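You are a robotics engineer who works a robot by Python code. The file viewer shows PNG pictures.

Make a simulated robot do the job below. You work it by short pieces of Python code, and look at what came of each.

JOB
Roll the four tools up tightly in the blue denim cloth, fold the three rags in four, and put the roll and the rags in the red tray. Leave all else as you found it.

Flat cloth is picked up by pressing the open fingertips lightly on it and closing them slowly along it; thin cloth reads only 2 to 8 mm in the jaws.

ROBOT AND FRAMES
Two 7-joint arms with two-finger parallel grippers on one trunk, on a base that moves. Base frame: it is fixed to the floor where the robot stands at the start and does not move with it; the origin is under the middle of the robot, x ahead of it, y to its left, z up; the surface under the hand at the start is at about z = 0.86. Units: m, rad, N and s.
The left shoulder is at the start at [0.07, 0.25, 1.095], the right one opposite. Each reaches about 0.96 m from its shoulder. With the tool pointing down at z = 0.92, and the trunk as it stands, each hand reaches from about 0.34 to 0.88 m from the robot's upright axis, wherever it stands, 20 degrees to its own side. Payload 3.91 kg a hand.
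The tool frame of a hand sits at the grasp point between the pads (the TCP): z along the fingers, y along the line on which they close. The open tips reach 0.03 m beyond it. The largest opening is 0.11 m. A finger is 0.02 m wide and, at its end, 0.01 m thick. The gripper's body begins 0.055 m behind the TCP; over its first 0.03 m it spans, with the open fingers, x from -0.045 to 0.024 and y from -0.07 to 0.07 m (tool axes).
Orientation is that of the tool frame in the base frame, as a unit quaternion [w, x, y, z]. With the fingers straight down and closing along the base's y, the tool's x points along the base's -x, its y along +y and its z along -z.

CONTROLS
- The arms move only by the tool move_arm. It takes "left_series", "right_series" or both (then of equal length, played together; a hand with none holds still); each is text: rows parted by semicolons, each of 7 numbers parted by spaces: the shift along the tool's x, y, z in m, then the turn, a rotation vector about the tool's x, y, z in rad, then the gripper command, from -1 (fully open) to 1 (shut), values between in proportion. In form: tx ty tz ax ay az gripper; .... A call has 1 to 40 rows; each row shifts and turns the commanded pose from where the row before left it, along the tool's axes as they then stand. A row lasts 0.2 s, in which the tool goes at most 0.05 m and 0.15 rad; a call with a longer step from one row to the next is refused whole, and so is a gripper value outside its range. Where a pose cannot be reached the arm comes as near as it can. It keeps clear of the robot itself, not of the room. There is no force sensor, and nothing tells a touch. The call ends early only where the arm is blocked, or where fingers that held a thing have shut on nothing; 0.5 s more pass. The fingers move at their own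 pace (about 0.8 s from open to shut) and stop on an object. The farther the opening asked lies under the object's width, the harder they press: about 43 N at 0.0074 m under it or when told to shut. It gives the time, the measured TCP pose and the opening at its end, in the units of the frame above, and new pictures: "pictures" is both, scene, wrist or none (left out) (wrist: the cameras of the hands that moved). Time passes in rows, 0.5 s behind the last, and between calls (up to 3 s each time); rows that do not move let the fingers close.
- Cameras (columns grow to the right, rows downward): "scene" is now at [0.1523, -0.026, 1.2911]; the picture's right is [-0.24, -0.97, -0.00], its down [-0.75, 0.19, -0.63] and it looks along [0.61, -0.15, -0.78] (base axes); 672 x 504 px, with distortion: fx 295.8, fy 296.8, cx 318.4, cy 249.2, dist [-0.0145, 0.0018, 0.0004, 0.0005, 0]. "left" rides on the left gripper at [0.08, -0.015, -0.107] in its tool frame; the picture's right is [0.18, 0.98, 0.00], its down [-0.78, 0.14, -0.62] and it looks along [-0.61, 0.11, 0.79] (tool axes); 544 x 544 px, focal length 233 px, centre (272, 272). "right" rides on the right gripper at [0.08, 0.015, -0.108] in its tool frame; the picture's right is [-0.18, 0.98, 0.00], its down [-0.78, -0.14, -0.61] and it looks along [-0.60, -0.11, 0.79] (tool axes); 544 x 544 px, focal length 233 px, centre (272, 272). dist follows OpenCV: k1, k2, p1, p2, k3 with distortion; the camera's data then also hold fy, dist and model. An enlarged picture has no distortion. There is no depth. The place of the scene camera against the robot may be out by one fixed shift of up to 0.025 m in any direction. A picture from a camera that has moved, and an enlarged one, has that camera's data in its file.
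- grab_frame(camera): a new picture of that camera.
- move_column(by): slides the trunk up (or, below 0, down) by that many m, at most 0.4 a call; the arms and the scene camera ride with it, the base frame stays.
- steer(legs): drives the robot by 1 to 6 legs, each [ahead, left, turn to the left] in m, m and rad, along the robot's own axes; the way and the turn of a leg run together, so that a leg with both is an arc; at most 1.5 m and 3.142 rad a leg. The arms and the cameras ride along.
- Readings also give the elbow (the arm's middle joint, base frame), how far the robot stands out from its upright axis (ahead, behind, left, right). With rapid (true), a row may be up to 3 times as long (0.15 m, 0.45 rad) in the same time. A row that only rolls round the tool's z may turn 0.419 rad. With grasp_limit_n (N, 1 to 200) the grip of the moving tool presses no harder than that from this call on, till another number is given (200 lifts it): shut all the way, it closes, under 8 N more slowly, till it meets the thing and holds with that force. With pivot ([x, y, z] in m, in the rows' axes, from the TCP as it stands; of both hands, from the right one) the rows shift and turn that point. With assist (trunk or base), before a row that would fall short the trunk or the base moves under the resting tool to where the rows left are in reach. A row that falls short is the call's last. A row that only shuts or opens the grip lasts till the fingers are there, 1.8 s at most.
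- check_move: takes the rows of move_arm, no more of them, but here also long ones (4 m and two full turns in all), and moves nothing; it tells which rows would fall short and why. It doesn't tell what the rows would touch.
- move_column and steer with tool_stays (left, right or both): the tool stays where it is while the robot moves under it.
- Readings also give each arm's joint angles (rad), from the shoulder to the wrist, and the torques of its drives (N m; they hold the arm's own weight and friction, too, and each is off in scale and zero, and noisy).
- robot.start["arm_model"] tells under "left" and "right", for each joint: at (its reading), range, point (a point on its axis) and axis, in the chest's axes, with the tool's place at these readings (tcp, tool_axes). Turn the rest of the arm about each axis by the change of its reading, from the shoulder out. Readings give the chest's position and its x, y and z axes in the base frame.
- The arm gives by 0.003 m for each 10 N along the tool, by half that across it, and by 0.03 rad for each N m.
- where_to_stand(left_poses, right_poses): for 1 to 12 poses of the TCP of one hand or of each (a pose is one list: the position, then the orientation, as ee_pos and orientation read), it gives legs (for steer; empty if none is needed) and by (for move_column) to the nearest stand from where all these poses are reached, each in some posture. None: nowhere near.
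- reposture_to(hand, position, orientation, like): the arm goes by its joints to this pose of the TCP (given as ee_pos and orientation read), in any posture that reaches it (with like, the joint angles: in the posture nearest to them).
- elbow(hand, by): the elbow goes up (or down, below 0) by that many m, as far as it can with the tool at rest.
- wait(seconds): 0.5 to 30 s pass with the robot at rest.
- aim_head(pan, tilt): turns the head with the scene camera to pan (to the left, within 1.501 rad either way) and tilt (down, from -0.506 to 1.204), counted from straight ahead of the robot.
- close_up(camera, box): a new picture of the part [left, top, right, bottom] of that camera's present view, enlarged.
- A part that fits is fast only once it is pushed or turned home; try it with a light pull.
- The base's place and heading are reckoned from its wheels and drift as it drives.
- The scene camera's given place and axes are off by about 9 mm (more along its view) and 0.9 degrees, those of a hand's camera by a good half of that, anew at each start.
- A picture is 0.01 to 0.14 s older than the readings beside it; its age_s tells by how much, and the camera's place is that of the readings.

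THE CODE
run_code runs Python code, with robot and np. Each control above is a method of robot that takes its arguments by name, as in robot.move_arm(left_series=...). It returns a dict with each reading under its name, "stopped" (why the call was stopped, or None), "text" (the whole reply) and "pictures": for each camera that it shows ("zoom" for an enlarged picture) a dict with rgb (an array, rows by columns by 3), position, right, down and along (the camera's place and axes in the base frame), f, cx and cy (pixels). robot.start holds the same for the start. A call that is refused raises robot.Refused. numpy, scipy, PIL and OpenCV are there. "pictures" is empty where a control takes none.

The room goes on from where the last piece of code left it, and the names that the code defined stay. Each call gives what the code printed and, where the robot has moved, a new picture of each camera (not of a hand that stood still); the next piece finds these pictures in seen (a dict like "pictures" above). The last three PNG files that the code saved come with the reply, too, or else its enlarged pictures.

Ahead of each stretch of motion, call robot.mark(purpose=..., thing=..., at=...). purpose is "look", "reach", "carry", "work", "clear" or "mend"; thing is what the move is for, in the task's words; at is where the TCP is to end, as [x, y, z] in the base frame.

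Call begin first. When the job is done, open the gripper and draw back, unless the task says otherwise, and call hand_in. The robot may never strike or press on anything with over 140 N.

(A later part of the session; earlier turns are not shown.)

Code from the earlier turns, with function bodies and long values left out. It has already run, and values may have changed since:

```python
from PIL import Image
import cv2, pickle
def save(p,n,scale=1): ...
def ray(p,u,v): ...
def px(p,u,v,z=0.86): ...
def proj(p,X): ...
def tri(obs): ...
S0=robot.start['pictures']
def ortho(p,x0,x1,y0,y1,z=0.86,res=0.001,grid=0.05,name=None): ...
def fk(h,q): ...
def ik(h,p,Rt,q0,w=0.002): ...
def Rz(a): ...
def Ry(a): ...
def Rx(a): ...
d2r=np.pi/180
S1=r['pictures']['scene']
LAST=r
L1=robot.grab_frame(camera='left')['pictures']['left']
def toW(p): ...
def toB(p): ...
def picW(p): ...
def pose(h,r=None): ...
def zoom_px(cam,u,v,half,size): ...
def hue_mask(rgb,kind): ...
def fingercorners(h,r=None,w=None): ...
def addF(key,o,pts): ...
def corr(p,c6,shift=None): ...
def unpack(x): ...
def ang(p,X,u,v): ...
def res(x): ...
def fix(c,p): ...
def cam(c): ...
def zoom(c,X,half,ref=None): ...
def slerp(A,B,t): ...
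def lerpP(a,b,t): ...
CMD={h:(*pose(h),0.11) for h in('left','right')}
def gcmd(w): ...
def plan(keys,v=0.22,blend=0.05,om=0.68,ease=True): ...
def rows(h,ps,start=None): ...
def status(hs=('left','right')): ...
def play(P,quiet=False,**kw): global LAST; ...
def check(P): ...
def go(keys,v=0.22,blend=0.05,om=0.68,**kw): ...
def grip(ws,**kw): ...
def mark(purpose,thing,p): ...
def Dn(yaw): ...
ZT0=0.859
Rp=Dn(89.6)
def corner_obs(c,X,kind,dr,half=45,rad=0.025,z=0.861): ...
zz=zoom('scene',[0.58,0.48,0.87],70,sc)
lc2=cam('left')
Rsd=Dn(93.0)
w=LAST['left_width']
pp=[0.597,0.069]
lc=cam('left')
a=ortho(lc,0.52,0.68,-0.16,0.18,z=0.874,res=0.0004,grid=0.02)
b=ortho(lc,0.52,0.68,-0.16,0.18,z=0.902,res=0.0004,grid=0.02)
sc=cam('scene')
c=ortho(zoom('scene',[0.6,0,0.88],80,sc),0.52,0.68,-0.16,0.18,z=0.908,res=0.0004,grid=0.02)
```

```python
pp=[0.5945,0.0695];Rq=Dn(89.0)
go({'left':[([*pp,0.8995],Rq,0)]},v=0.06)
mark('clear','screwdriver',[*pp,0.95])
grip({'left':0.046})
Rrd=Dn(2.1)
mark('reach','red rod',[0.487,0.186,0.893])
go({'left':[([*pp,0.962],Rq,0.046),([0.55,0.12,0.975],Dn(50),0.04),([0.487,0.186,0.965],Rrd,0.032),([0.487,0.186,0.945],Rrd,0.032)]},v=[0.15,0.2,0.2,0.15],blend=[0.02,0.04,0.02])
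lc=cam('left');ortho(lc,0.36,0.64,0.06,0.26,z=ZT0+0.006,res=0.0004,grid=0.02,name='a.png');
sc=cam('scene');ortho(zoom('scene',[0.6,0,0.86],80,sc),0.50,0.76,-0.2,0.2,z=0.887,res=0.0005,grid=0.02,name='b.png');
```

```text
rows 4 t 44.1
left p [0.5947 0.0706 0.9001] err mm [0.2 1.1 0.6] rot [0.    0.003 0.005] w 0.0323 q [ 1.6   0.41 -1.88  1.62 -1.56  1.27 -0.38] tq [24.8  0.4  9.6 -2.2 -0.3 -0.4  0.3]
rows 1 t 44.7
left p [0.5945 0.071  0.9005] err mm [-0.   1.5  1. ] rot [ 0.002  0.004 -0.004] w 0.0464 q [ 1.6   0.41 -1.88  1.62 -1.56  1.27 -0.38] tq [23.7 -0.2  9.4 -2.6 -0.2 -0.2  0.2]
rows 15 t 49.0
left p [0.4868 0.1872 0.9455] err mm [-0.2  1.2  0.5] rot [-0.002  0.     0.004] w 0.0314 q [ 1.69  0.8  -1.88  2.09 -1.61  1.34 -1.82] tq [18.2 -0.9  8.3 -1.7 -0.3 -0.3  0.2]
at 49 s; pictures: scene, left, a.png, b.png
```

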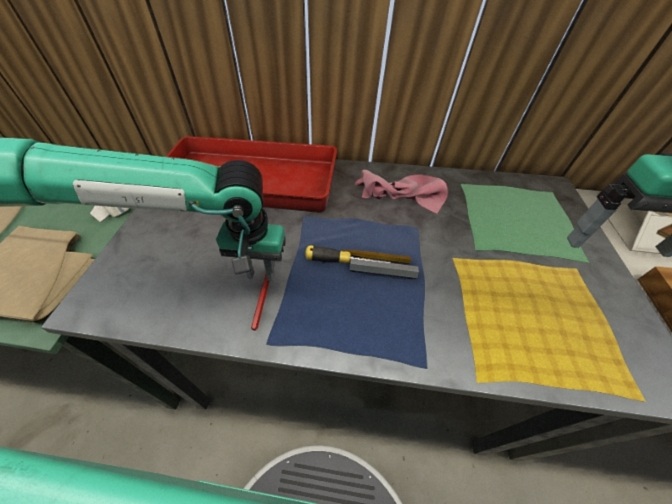

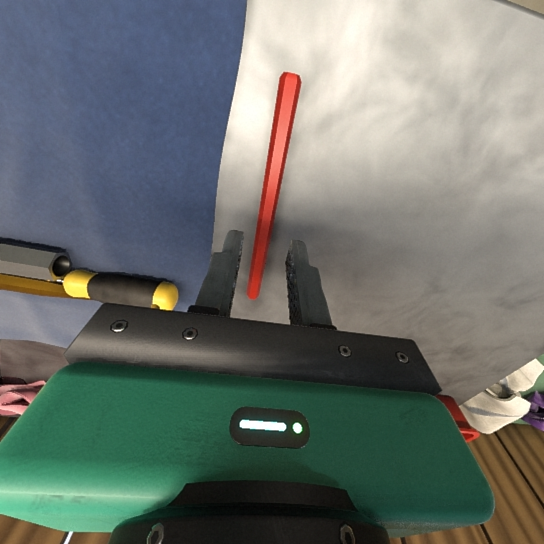

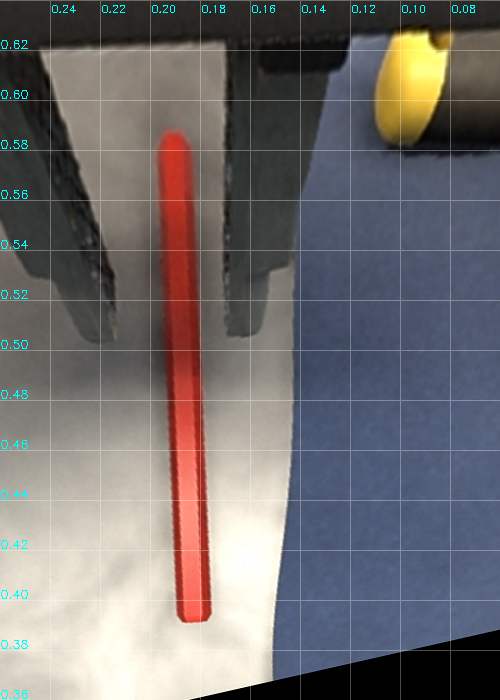

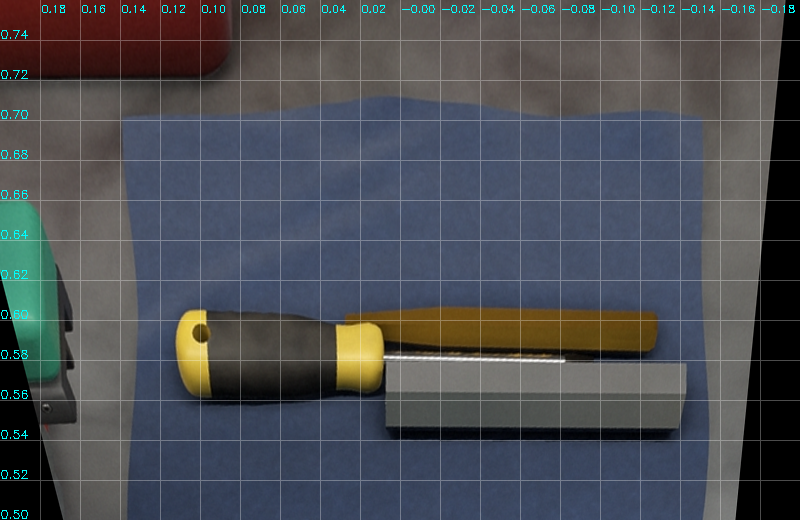

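```python
Rrd=Dn(2.3)
go({'left':[([0.488,0.186,0.905],Rrd,0.03),([0.488,0.186,0.891],Rrd,0.03)]},v=[0.12,0.04],blend=0)
grip({'left':0.0})
w=LAST['left_width'];assert 0.007<w<0.016
zl=fix('left',robot.close_up(camera='left',box=[200,170,340,310])['pictures']['zoom']);save(zl,'b.png')
zg=pose('left')[0][2]
pp=[0.5745,-0.040]
mark('carry','red rod',[*pp,0.921])
go({'left':[([0.488,0.186,0.97],Rrd,0),([*pp,0.975],Rp,0),([*pp,0.942],Rp,0)]},v=[0.18,0.23,0.12],blend=[0.04,0.03])
lc=cam('left');a=ortho(lc,0.52,0.68,-0.16,0.18,z=0.887,res=0.0004,grid=0.02);b=ortho(lc,0.52,0.68,-0.16,0.18,z=0.916,res=0.0004,grid=0.02)
Image.fromarray(np.vstack([a,b])).save('a.png')
```

```text
rows 5 t 50.2
left p [0.4877 0.1867 0.8935] err mm [-0.3  0.7  2.5] rot [-0.004  0.     0.   ] w 0.0314 q [ 1.61  0.78 -1.94  2.06 -1.71  1.25 -1.8 ] tq [17.   1.   7.1 -1.6 -0.5 -0.1  0.2]
rows 1 t 50.8
left p [0.4872 0.1867 0.8934] err mm [-0.8  0.7  2.4] rot [-0.006 -0.002  0.   ] w 0.0129 q [ 1.61  0.78 -1.94  2.06 -1.71  1.25 -1.8 ] tq [16.6  0.4  7.1 -1.7 -0.3 -0.4  0.1]
rows 15 t 54.7
left p [ 0.5743 -0.0392  0.9427] err mm [-0.2  0.8  0.7] rot [ 0.004  0.001 -0.   ] w 0.0129 q [ 1.64  0.18 -1.82  1.54 -1.49  1.34 -0.24] tq [25.1  1.1 10.1 -3.  -0.3 -0.3  0.2]
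at 55 s; pictures: scene, left, b.png, a.png
```

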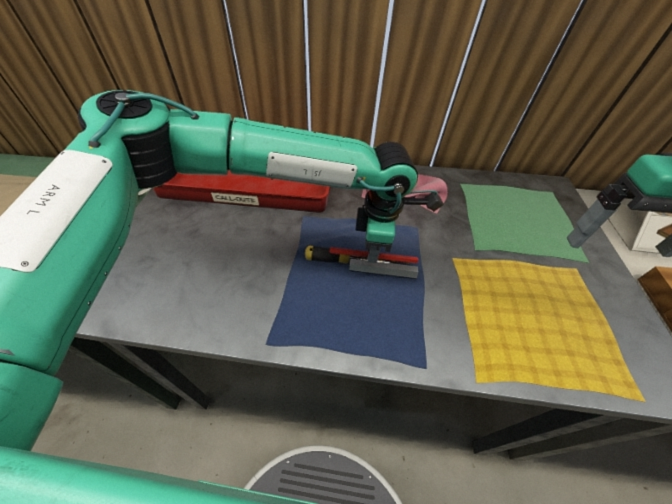

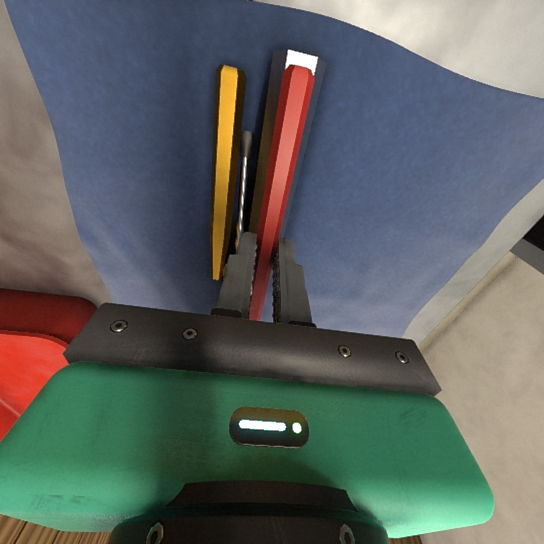

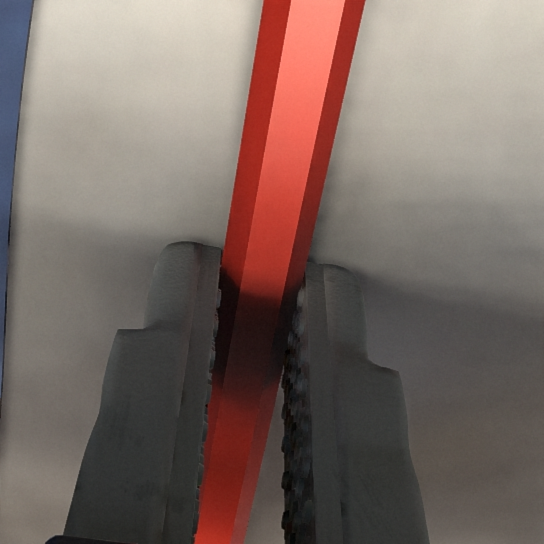

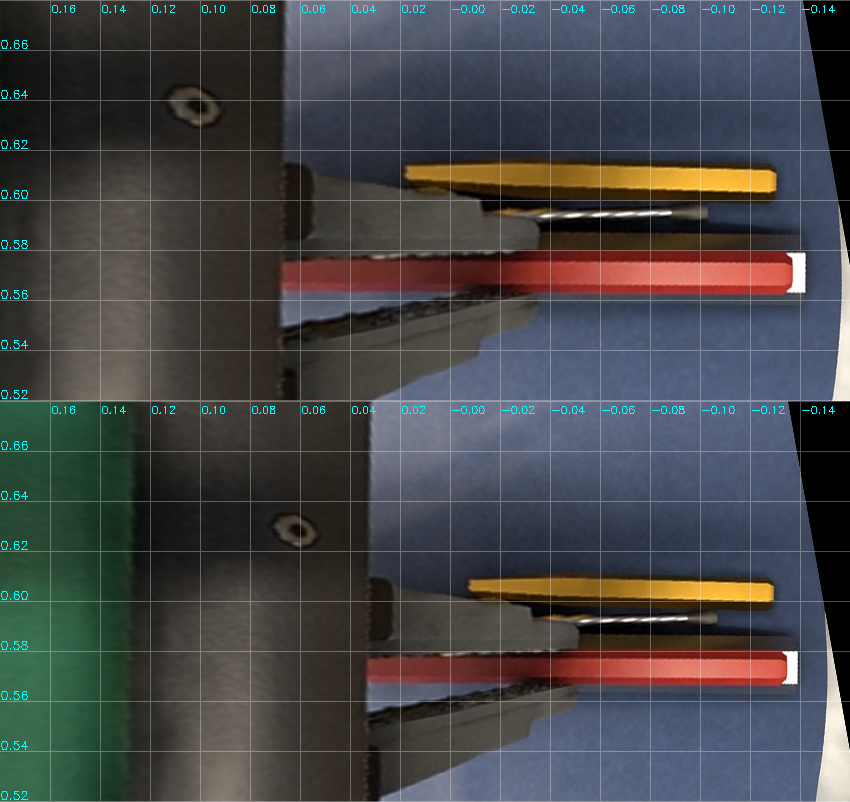

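```python
pp=[0.573,-0.040]
go({'left':[([*pp,0.921],Rp,0)]},v=0.05)
mark('clear','red rod',[*pp,0.96])
grip({'left':0.026})
sc=cam('scene');z=zoom('scene',[0.57,-0.04,0.98],110,sc);save(z,'a.png',1.5)
p,Rt=pose('left')
# side view of the hand in the tool's x-z plane
xs=np.arange(-0.12,0.16,0.0005);zs_=np.arange(-0.28,0.05,0.0005);Z,X=np.meshgrid(zs_,xs,indexing='ij')
P=p+X.ravel()[:,None]*Rt[:,0]+Z.ravel()[:,None]*Rt[:,2]+0.015*Rt[:,1];uv=proj(z,P).astype(np.float32)
im=cv2.remap(z['rgb'],uv[:,0].reshape(X.shape),uv[:,1].reshape(X.shape),cv2.INTER_CUBIC)
for x in np.arange(-0.12,0.16,0.04): c=int((x+0.12)/0.0005);cv2.line(im,(c,0),(c,im.shape[0]),(255,255,255),1);cv2.putText(im,'%.2f'%x,(c,12),0,0.4,(0,255,255),1)
for x in np.arange(-0.28,0.05,0.04): c=int((x+0.28)/0.0005);cv2.line(im,(0,c),(im.shape[1],c),(255,255,255),1);cv2.putText(im,'%.2f'%x,(0,c),0,0.4,(0,255,255),1)
Image.fromarray(im).save('b.png')
```

```text
rows 4 t 55.9
left p [ 0.5732 -0.0389  0.9221] err mm [0.2 1.1 1.1] rot [ 0.004  0.001 -0.   ] w 0.0129 q [ 1.62  0.18 -1.85  1.54 -1.51  1.31 -0.24] tq [24.3  0.9 10.  -2.8 -0.4 -0.2  0.2]
rows 1 t 56.4
left p [ 0.573  -0.0388  0.9224] err mm [0.  1.2 1.4] rot [-0.004  0.002 -0.   ] w 0.026 q [ 1.62  0.18 -1.85  1.54 -1.51  1.3  -0.24] tq [23.2 -0.   9.5 -2.9 -0.3 -0.3  0.1]
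at 56 s; pictures: scene, left, a.png, b.png
```

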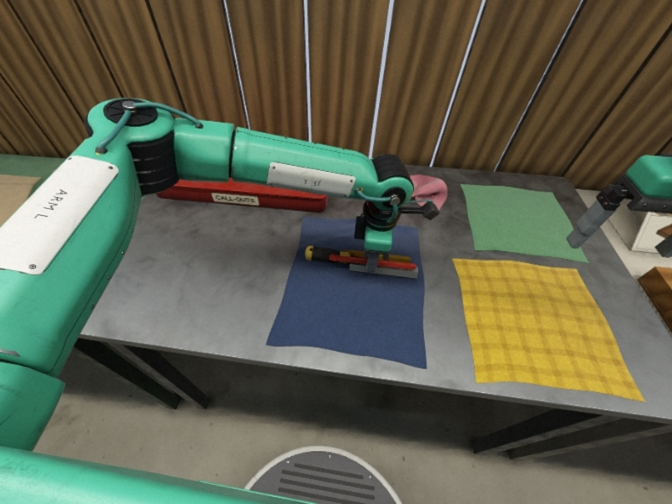

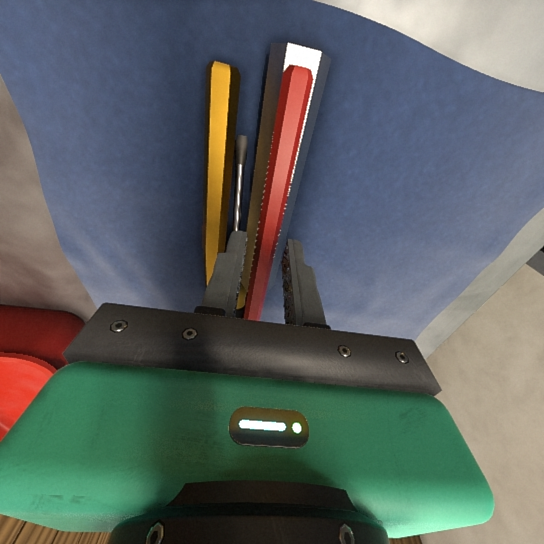

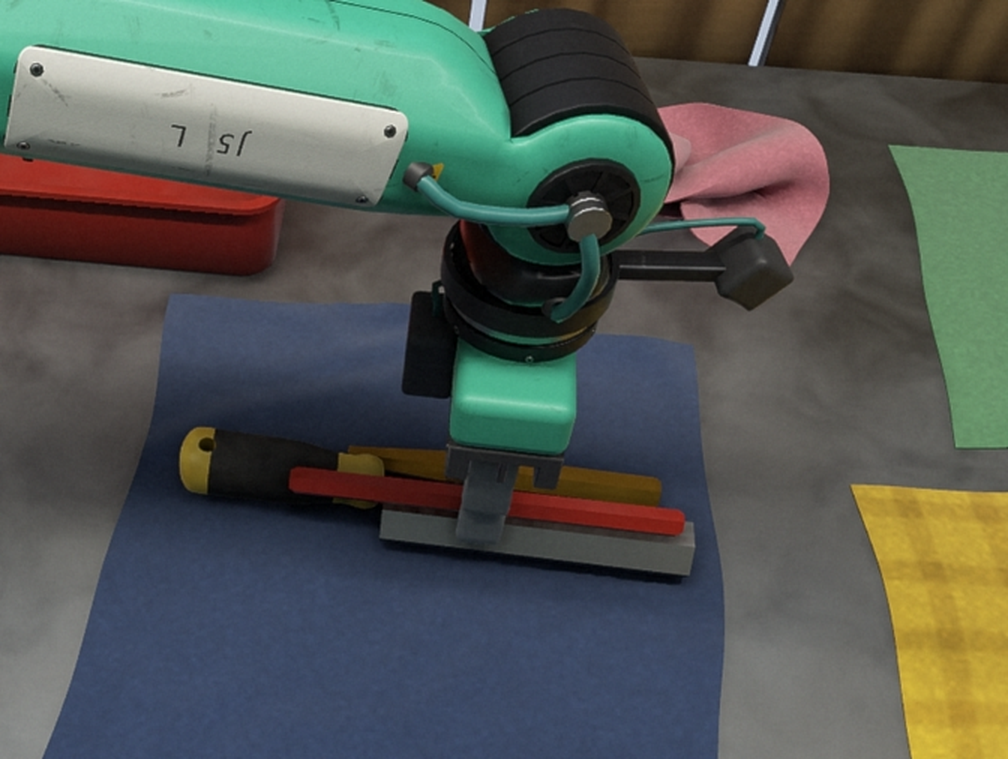

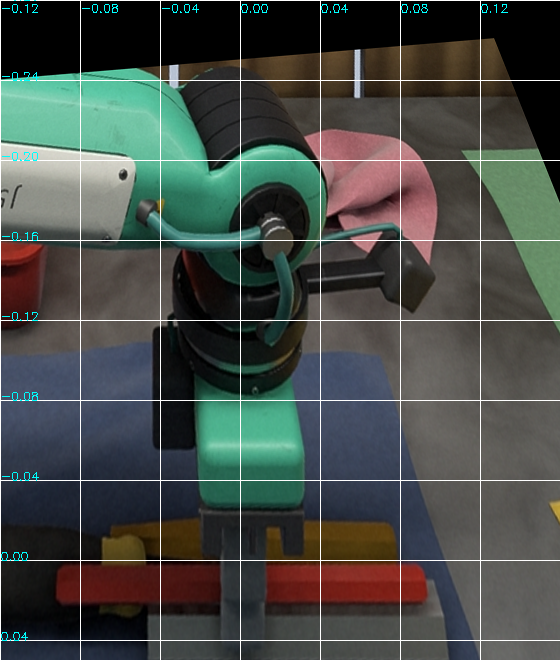

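```python
sc=cam('scene')
s1=fix('scene',S1);l1=fix('left',L1);l0=fix('left',S0['left']);s0=fix('scene',S0['scene'])
for zt in (0.915,0.925):
    a=ortho(s1,0.70,1.04,0.04,0.64,z=zt,res=0.001,grid=0.02);b=ortho(l1,0.70,1.04,0.04,0.64,z=zt,res=0.001,grid=0.02)
    if zt==0.915: A=np.hstack([a,b])
    else: A=np.vstack([A,np.hstack([a,b])])
Image.fromarray(A).save('a.png')
def RH(h,th=0,al=12,yaw=0):
    s=1 if h=='left' else -1
    return Rz(yaw*d2r)@Ry(-th*d2r)@Rx(-s*al*d2r)@Dn(90*s)
def tipTCP(tip,Rt,back=0.03): return np.array(tip,float)-Rt[:,2]*back
for al,vl,vr in((8,0.075,-0.105),(12,0.075,-0.105),(15,0.075,-0.105),(15,0.065,-0.085),(20,0.065,-0.085),(25,0.065,-0.085)):
    P={h:[(tipTCP([0.705,v,0.92],RH(h,0,al)),RH(h,0,al),0.03),(tipTCP([0.705,v,0.866],RH(h,0,al)),RH(h,0,al),0.03)] for h,v in(('left',vl),('right',vr))}
    print(al,vl,vr);check(P)
```

```text
8 0.075 -0.105
check: every row is in reach
12 0.075 -0.105
check: every row is in reach
15 0.075 -0.105
check: every row is in reach
15 0.065 -0.085
check: every row is in reach
20 0.065 -0.085
check: every row is in reach
25 0.065 -0.085
check: every row is in reach
at 56 s; pictures: scene, a.png
```

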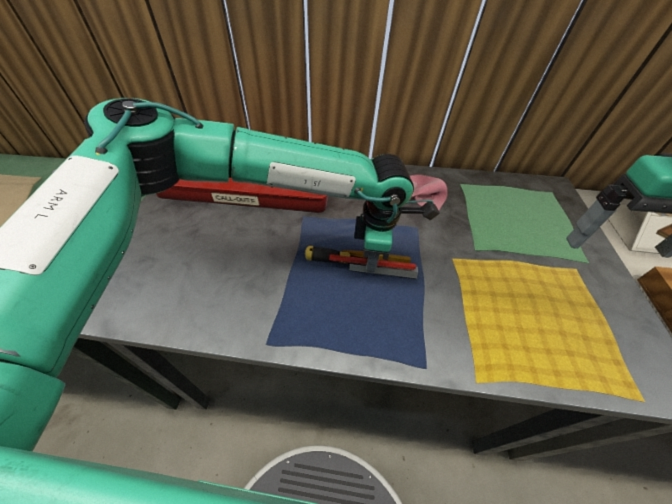

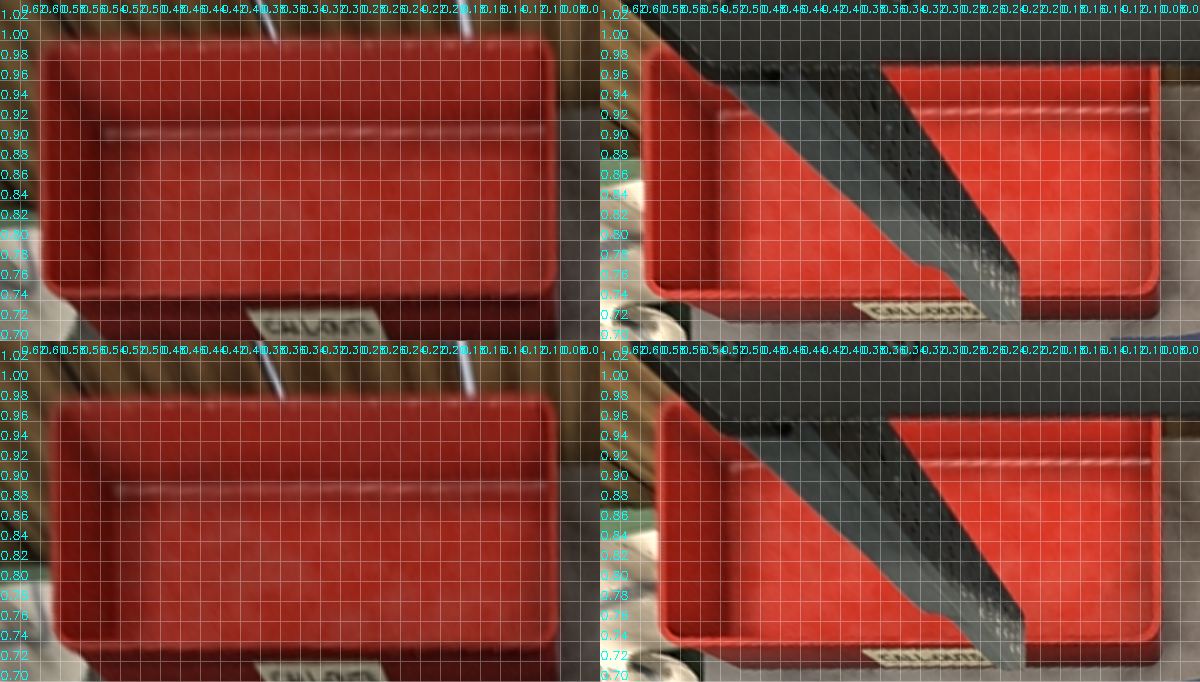

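```python
def handpts(h,p,Rt):
    s=-1 if h=='left' else 1
    L=[([0.082,0.015*s,-0.112],0.022),([0.05,0.01*s,-0.125],0.012),([0,0,-0.12],0.042),([0,0,-0.19],0.055),([-0.03,0,-0.09],0.02)]
    L+=[([0,y,-0.08],0.03) for y in(-0.05,0,0.05)]+[([0,0,z],0.016) for z in(-0.03,0,0.02)]
    return [(p+Rt@np.array(a),r) for a,r in L]
def clearance(P):
    n=len(next(iter(P.values())));o=[]
    for i in range(n):
        A=handpts('left',*(P['left'][i][:2] if 'left' in P else CMD['left'][:2]));B=handpts('right',*(P['right'][i][:2] if 'right' in P else CMD['right'][:2]))
        o.append(min(np.linalg.norm(a-b)-ra-rb for a,ra in A for b,rb in B))
    return np.round(min(o),3)
AL=10
RL,RR=RH('left',0,AL),RH('right',0,AL)
tl,tr=np.array([0.7065,0.075,0.862]),np.array([0.709,-0.11,0.862]);up=np.array([0,0,1.])
P=plan({'left':[(CMD['left'][0]+0.05*up,Rp,0.026),(tipTCP(tl+0.085*up-[0.02,0,0],RL),RL,0.03),(tipTCP(tl+0.03*up,RL),RL,0.03)],
        'right':[([0.55,-0.33,1.09],Dn(-30),0.08),(tipTCP(tr+[-0.02,-0.03,0.09],RR),RR,0.035),(tipTCP(tr+0.03*up,RR),RR,0.03)]},v=[0.2,0.22,0.12],blend=[0.03,0.04])
print(clearance(P));check(P)
mark('reach','far edge of the blue denim cloth',tipTCP(tl,RL))
play(P)
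lc,rc=cam('left'),cam('right')
Image.fromarray(np.hstack([ortho(lc,0.58,0.78,-0.04,0.18,z=0.865,res=0.0004,grid=0.02),ortho(rc,0.58,0.78,-0.2,0.02,z=0.861,res=0.0004,grid=0.02)])).save('a.png')
```

```text
0.029
check: every row is in reach
rows 16 t 60.8
left p [0.7062 0.0813 0.9224] err mm [-0.3  1.1  0.9] rot [-0.    -0.002  0.004] w 0.0291 q [ 1.55  0.37 -1.76  1.25 -1.41  1.24 -0.72] tq [26.   0.1  8.9 -1.9 -0.3 -0.5  0.3]
right p [ 0.7078 -0.1142  0.9227] err mm [-1.2  1.1  1.2] rot [0.002 0.004 0.001] w 0.031 q [ 1.59  0.44 -1.82  1.27 -1.35  1.21 -0.79] tq [29.5  0.4  7.5 -0.1  0.6  0.2  0.1]
at 61 s; pictures: scene, right, left, a.png
```

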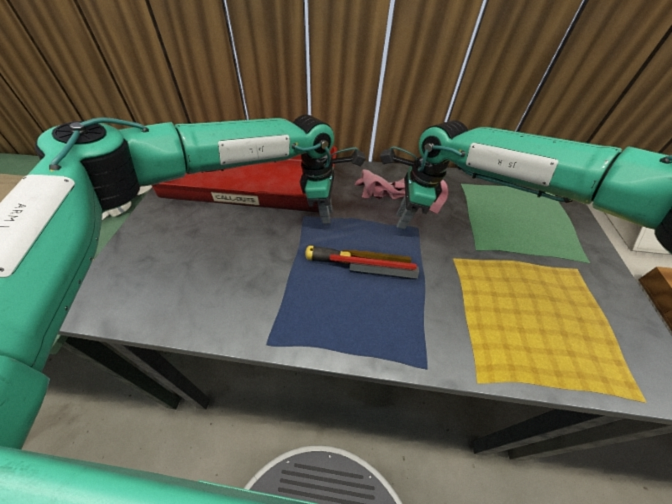

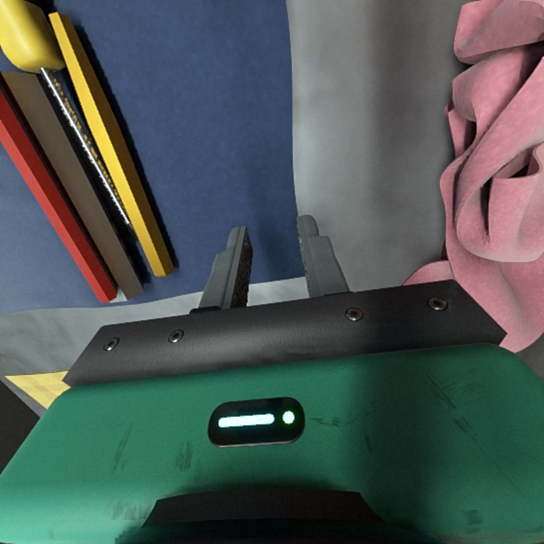

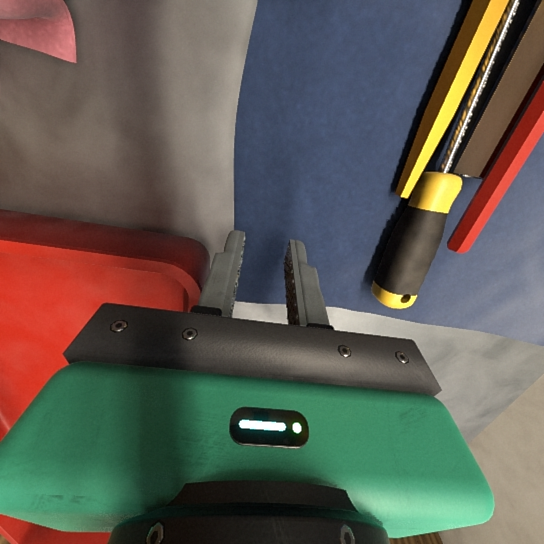

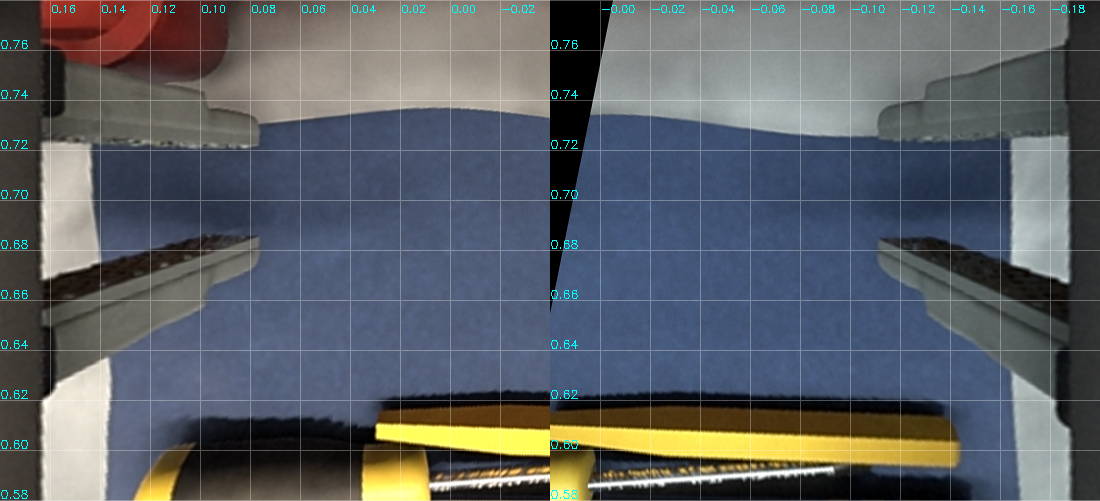

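```python
tl,tr=np.array([0.7105,0.075,0.8645]),np.array([0.706,-0.11,0.8615])
go({'left':[(tipTCP(tl+0.008*up,RL),RL,0.03),(tipTCP(tl,RL),RL,0.03)],'right':[(tipTCP(tr+0.008*up,RR),RR,0.03),(tipTCP(tr,RR),RR,0.03)]},v=[0.08,0.03],blend=0)
def tipz(h):
    p,Rt=pose(h);return p+Rt[:,2]*0.03
print(tipz('left'),tipz('right'))
def jawzoom(box=(170,130,370,330),name='a.png',hs=('left','right')):
    Z=[fix(h,robot.close_up(camera=h,box=list(box))['pictures']['zoom']) for h in hs]
    Image.fromarray(np.hstack([z['rgb'] for z in Z])).save(name);return Z
jawzoom();
```

```text
rows 4 t 62.1
left p [0.7107 0.0817 0.8976] err mm [0.2 1.5 3.6] rot [ 0.001 -0.004  0.004] w 0.0289 q [ 1.52  0.35 -1.77  1.2  -1.43  1.21 -0.75] tq [23.6  0.3  6.5 -2.8 -0.4 -0.4  0.2]
right p [ 0.7045 -0.1143  0.8925] err mm [-1.5  0.9  1.5] rot [0.002 0.004 0.001] w 0.031 q [ 1.54  0.43 -1.84  1.26 -1.38  1.18 -0.79] tq [28.5  1.2  6.5  0.7  0.4  0.   0.1]
[0.7108 0.0765 0.8681] [ 0.7044 -0.109   0.863 ]
at 62 s; pictures: scene, right, left, a.png
```

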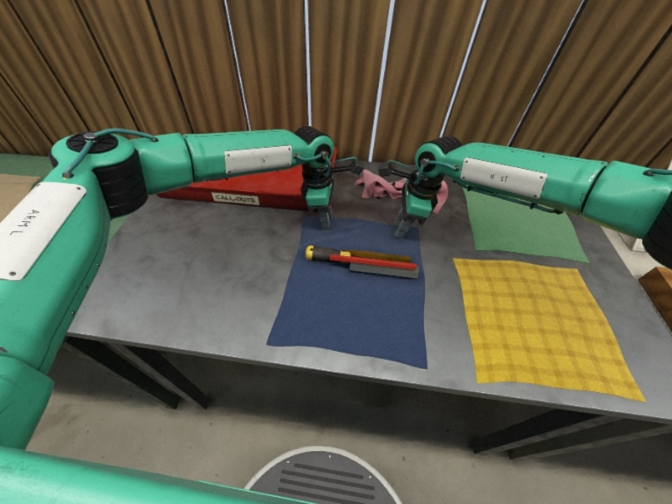

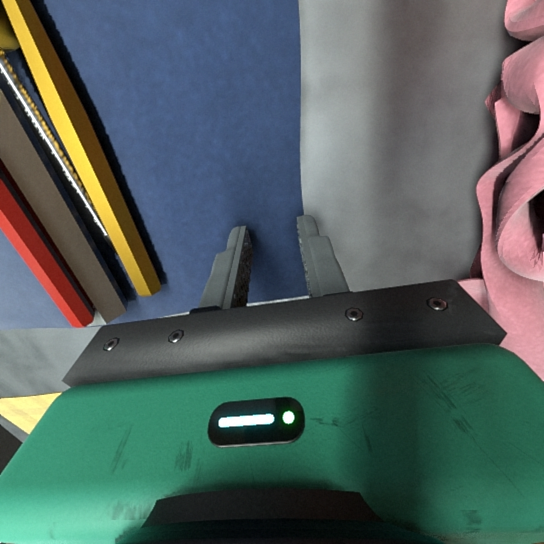

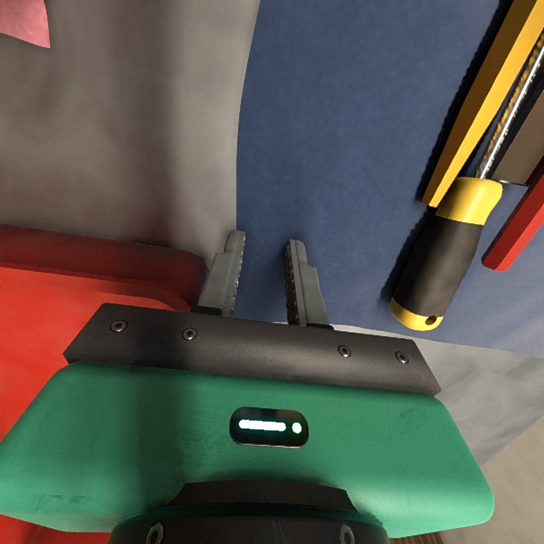

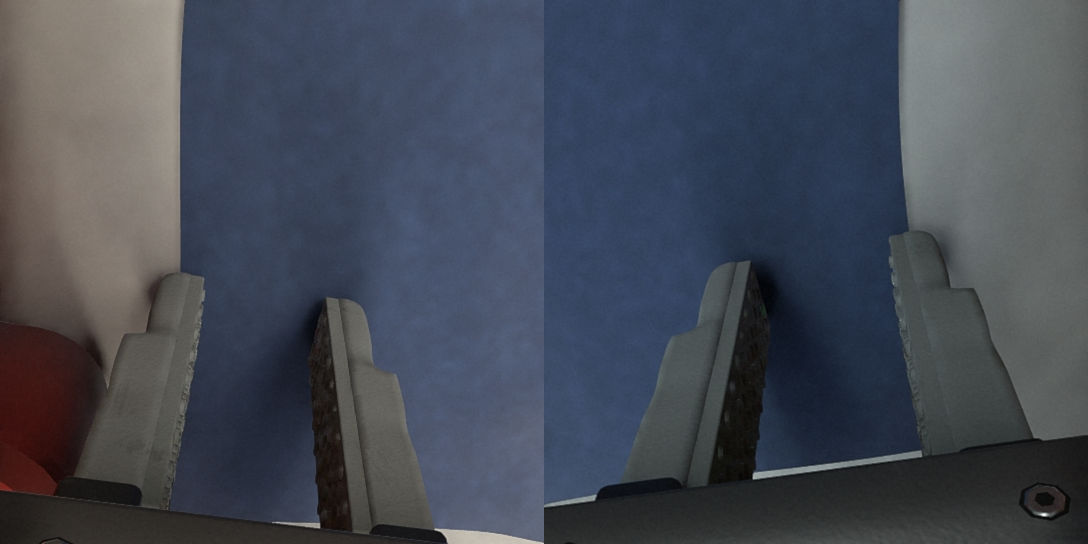

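```python
mark('work','pinch the far edge of the blue denim cloth',tipTCP(tl-[0.015,0,0],RL))
tr=tr-[0,0,0.002]
ws=[0.03,0.025,0.02,0.015,0.01,0.005,0.0,0.0]
P={'left':[(tipTCP(tl-[(0.03-w)/2,0,0],RL),RL,w) for w in ws],'right':[(tipTCP(tr-[(0.03-w)/2,0,0],RR),RR,w) for w in ws]}
play(P)
print(tipz('left'),tipz('right'))
jawzoom();
```

```text
rows 8 t 64.2
left p [0.6955 0.0817 0.8977] err mm [0.  1.5 3.7] rot [-0.    -0.005  0.002] w 0.0021 q [ 1.52  0.38 -1.78  1.28 -1.44  1.2  -0.7 ] tq [22.5  0.3  6.2 -2.  -0.2 -0.1  0.2]
right p [ 0.6895 -0.1138  0.891 ] err mm [-1.5  1.4  2. ] rot [ 0.001 -0.002  0.002] w 0.0021 q [ 1.55  0.46 -1.84  1.33 -1.4   1.16 -0.75] tq [26.3  0.9  5.7  0.5  0.3  0.5 -0.1]
[0.6957 0.0765 0.8682] [ 0.6896 -0.1086  0.8615]
at 64 s; pictures: scene, right, left, a.png
```

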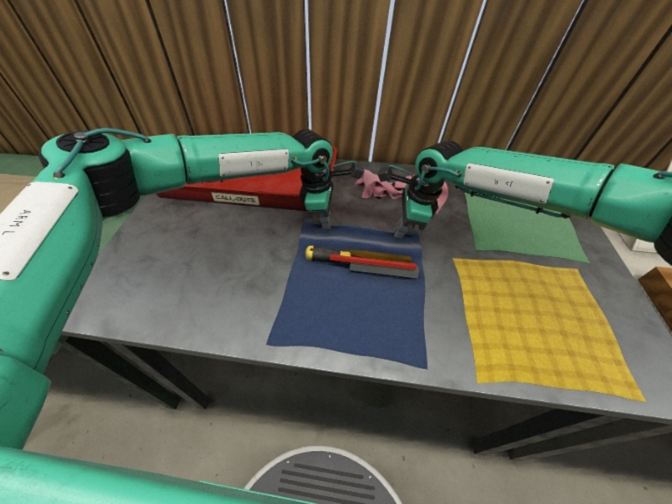

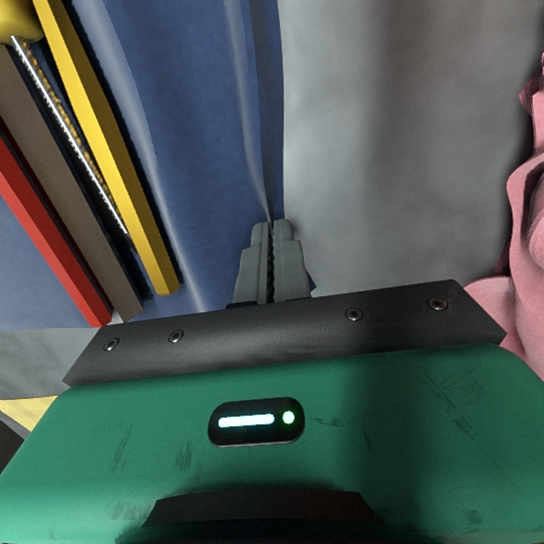

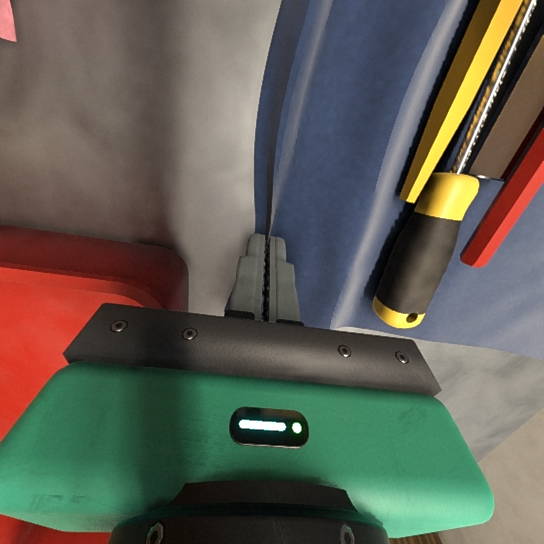

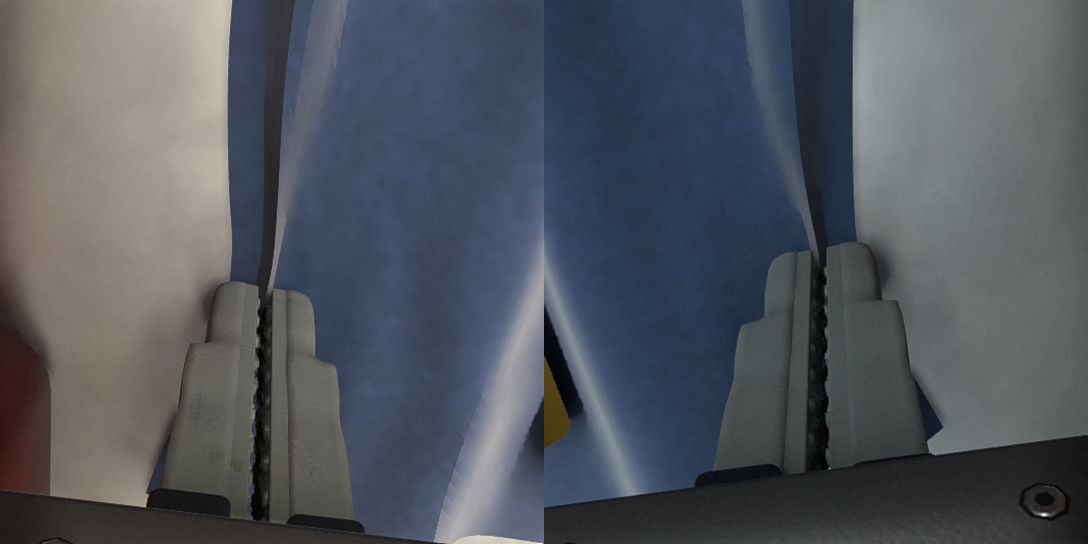

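```python
VV={'left':0.075,'right':-0.11};DZ={'left':0.0045,'right':-0.002}   # told minus true height
arc=[(0.688,0.885,5),(0.672,0.918,14),(0.645,0.938,24),(0.612,0.943,33),(0.580,0.932,42),(0.558,0.912,50),(0.548,0.892,55)]
keys={}
for h in VV:
    ks=[]
    for i,(u,z,th) in enumerate(arc):
        a=np.array([u-0.617,0,z-0.866]);ex=0.005*a/np.linalg.norm(a) if h=='left' else 0
        Rt=RH(h,th,AL);ks.append((tipTCP(np.array([u,VV[h],z+DZ[h]])+ex,Rt),Rt,0))
    keys[h]=ks
P=plan(keys,v=0.08,blend=0.02,om=0.4);print(clearance(P));check(P)
mark('work','fold the denim edge over the four tools',keys['left'][-1][0])
play(P);print(tipz('left'),tipz('right'))
sc=cam('scene');save(zoom('scene',[0.56,-0.01,0.88],100,sc),'b.png',1.4)
jawzoom(box=(120,40,440,360));
```

```text
0.029
check: left hand would fall short: row 16 (row 16: joint 5 at its end (1 is at the shoulder); short by 0.004 m and 0.017 rad; another posture of the arm reaches the last pose; with assist the robot looks for a place from which the rows are in reach)
right hand would fall short: row 16, 17 (row 16: joint 5 at its end (1 is at the shoulder); short by 0.014 m and 0.052 rad; another posture of the arm reaches the last pose; with assist the robot looks for a place from which the rows are in reach)
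rows 17 t 68.1
left p [0.524  0.0823 0.9262] err mm [ 4.9  2.1 11. ] rot [0.001 0.037 0.001] w 0.0019 q [ 1.76  0.45 -2.29  2.27 -2.86  1.28  0.65] tq [18.5  0.8  6.8 -0.9 -0.7  0.2  0.2]
right p [ 0.533  -0.1132  0.9272] err mm [ 9.2  2.  20.3] rot [0.002 0.082 0.005] w 0.0019 q [ 1.66  0.66 -2.15  2.28 -2.86  1.2   0.42] tq [20.2  0.4  5.4  2.4 -0.3  0.8 -0. ]
[0.5476 0.0772 0.9084] [ 0.5557 -0.1079  0.9084]
at 69 s; pictures: scene, right, left, b.png, a.png
```

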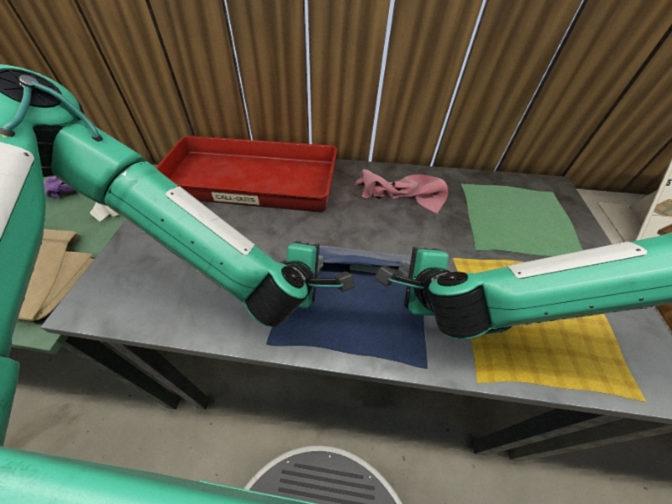

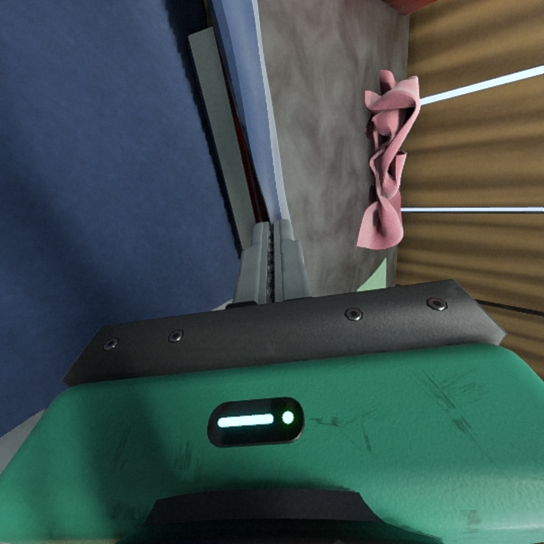

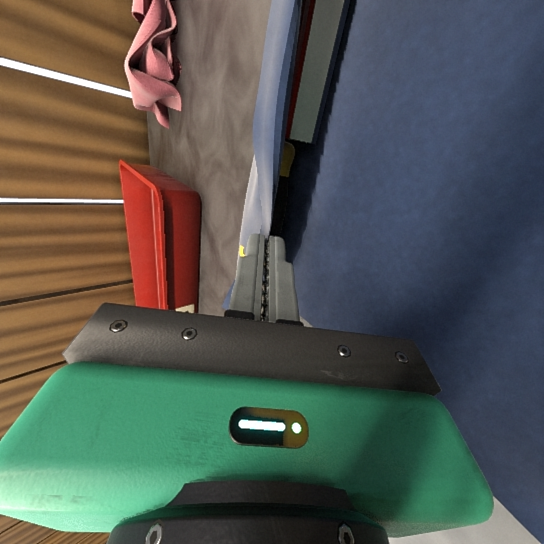

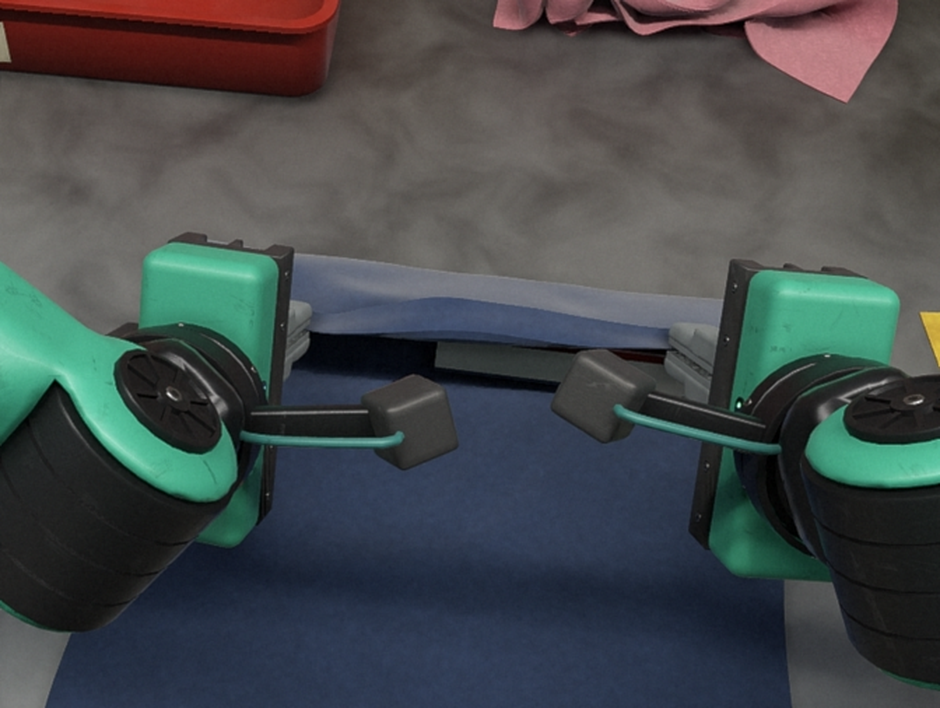

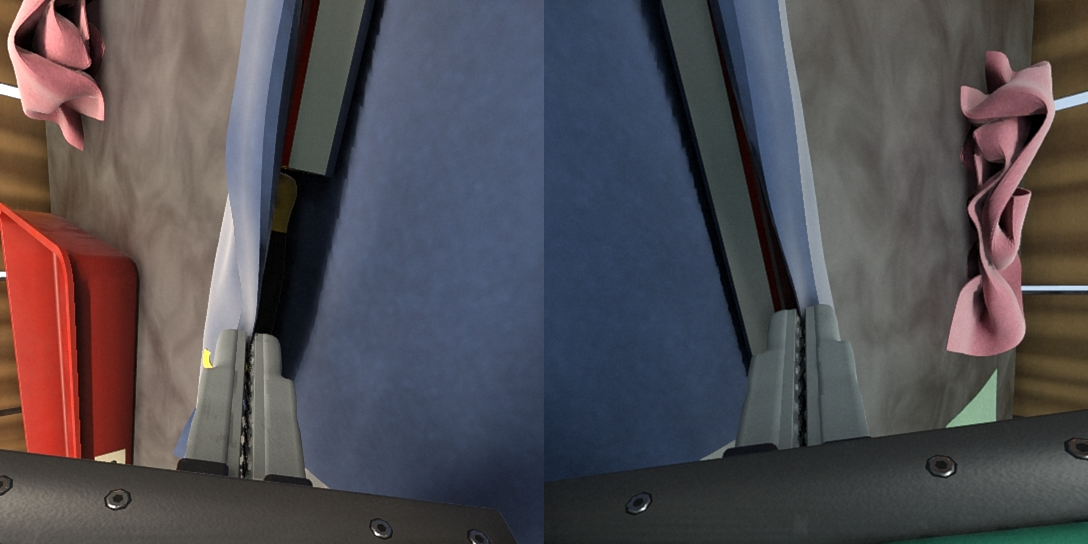

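```python
def check(P,hard=True):
    hs=list(P);n=len(P[hs[0]]);st=max(1,int(np.ceil(n/40)))
    r=robot.check_move(**{h+'_series':rows(h,P[h][::-1][::st][::-1]) for h in hs});ok='every row is in reach' in r['text'] and 'short' not in r['text']
    if not ok:
        print('check:',r['text'][:700])
        if hard: raise RuntimeError('not in reach')
    return ok
for h in VV: CMD[h]=(*pose(h),0)
def K2(lst,al=None,ex=(0,0),w=0):
    keys={}
    for h in VV:
        keys[h]=[]
        for e in lst:
            u,z,th=e[:3];Rt=RH(h,th,AL if al is None else al);d=np.array([ex[0],0,ex[1]]) if h=='left' else 0
            keys[h].append((tipTCP(np.array([u,VV[h],z+DZ[h]])+d,Rt),Rt,e[3] if len(e)>3 else w))
    return keys
P=plan(K2([(0.540,0.897,42)],ex=(-0.006,0)),v=0.04,om=0.3);check(P)
play(P);print(tipz('left'),tipz('right'))
sc=cam('scene');save(zoom('scene',[0.56,-0.01,0.88],80,sc),'b.png',1.4)
jawzoom(box=(120,40,440,360));
```

```text
rows 5 t 70.2
left p [0.5151 0.0801 0.924 ] err mm [ 0.8 -0.1  0.5] rot [-0.002  0.002 -0.002] w 0.0019 q [ 1.76  0.5  -2.2   2.25 -2.62  1.15  0.52] tq [19.2  1.   6.6 -1.  -0.6  0.1  0.2]
right p [ 0.5206 -0.1156  0.917 ] err mm [ 0.3 -0.4  0. ] rot [-0.004 -0.008  0.   ] w 0.0019 q [ 1.69  0.66 -2.16  2.27 -2.69  1.13  0.39] tq [20.3  1.   5.2  2.5  0.1  0.7 -0. ]
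[0.5348 0.0748 0.902 ] [ 0.5405 -0.1105  0.8952]
at 70 s; pictures: scene, right, left, b.png, a.png
```

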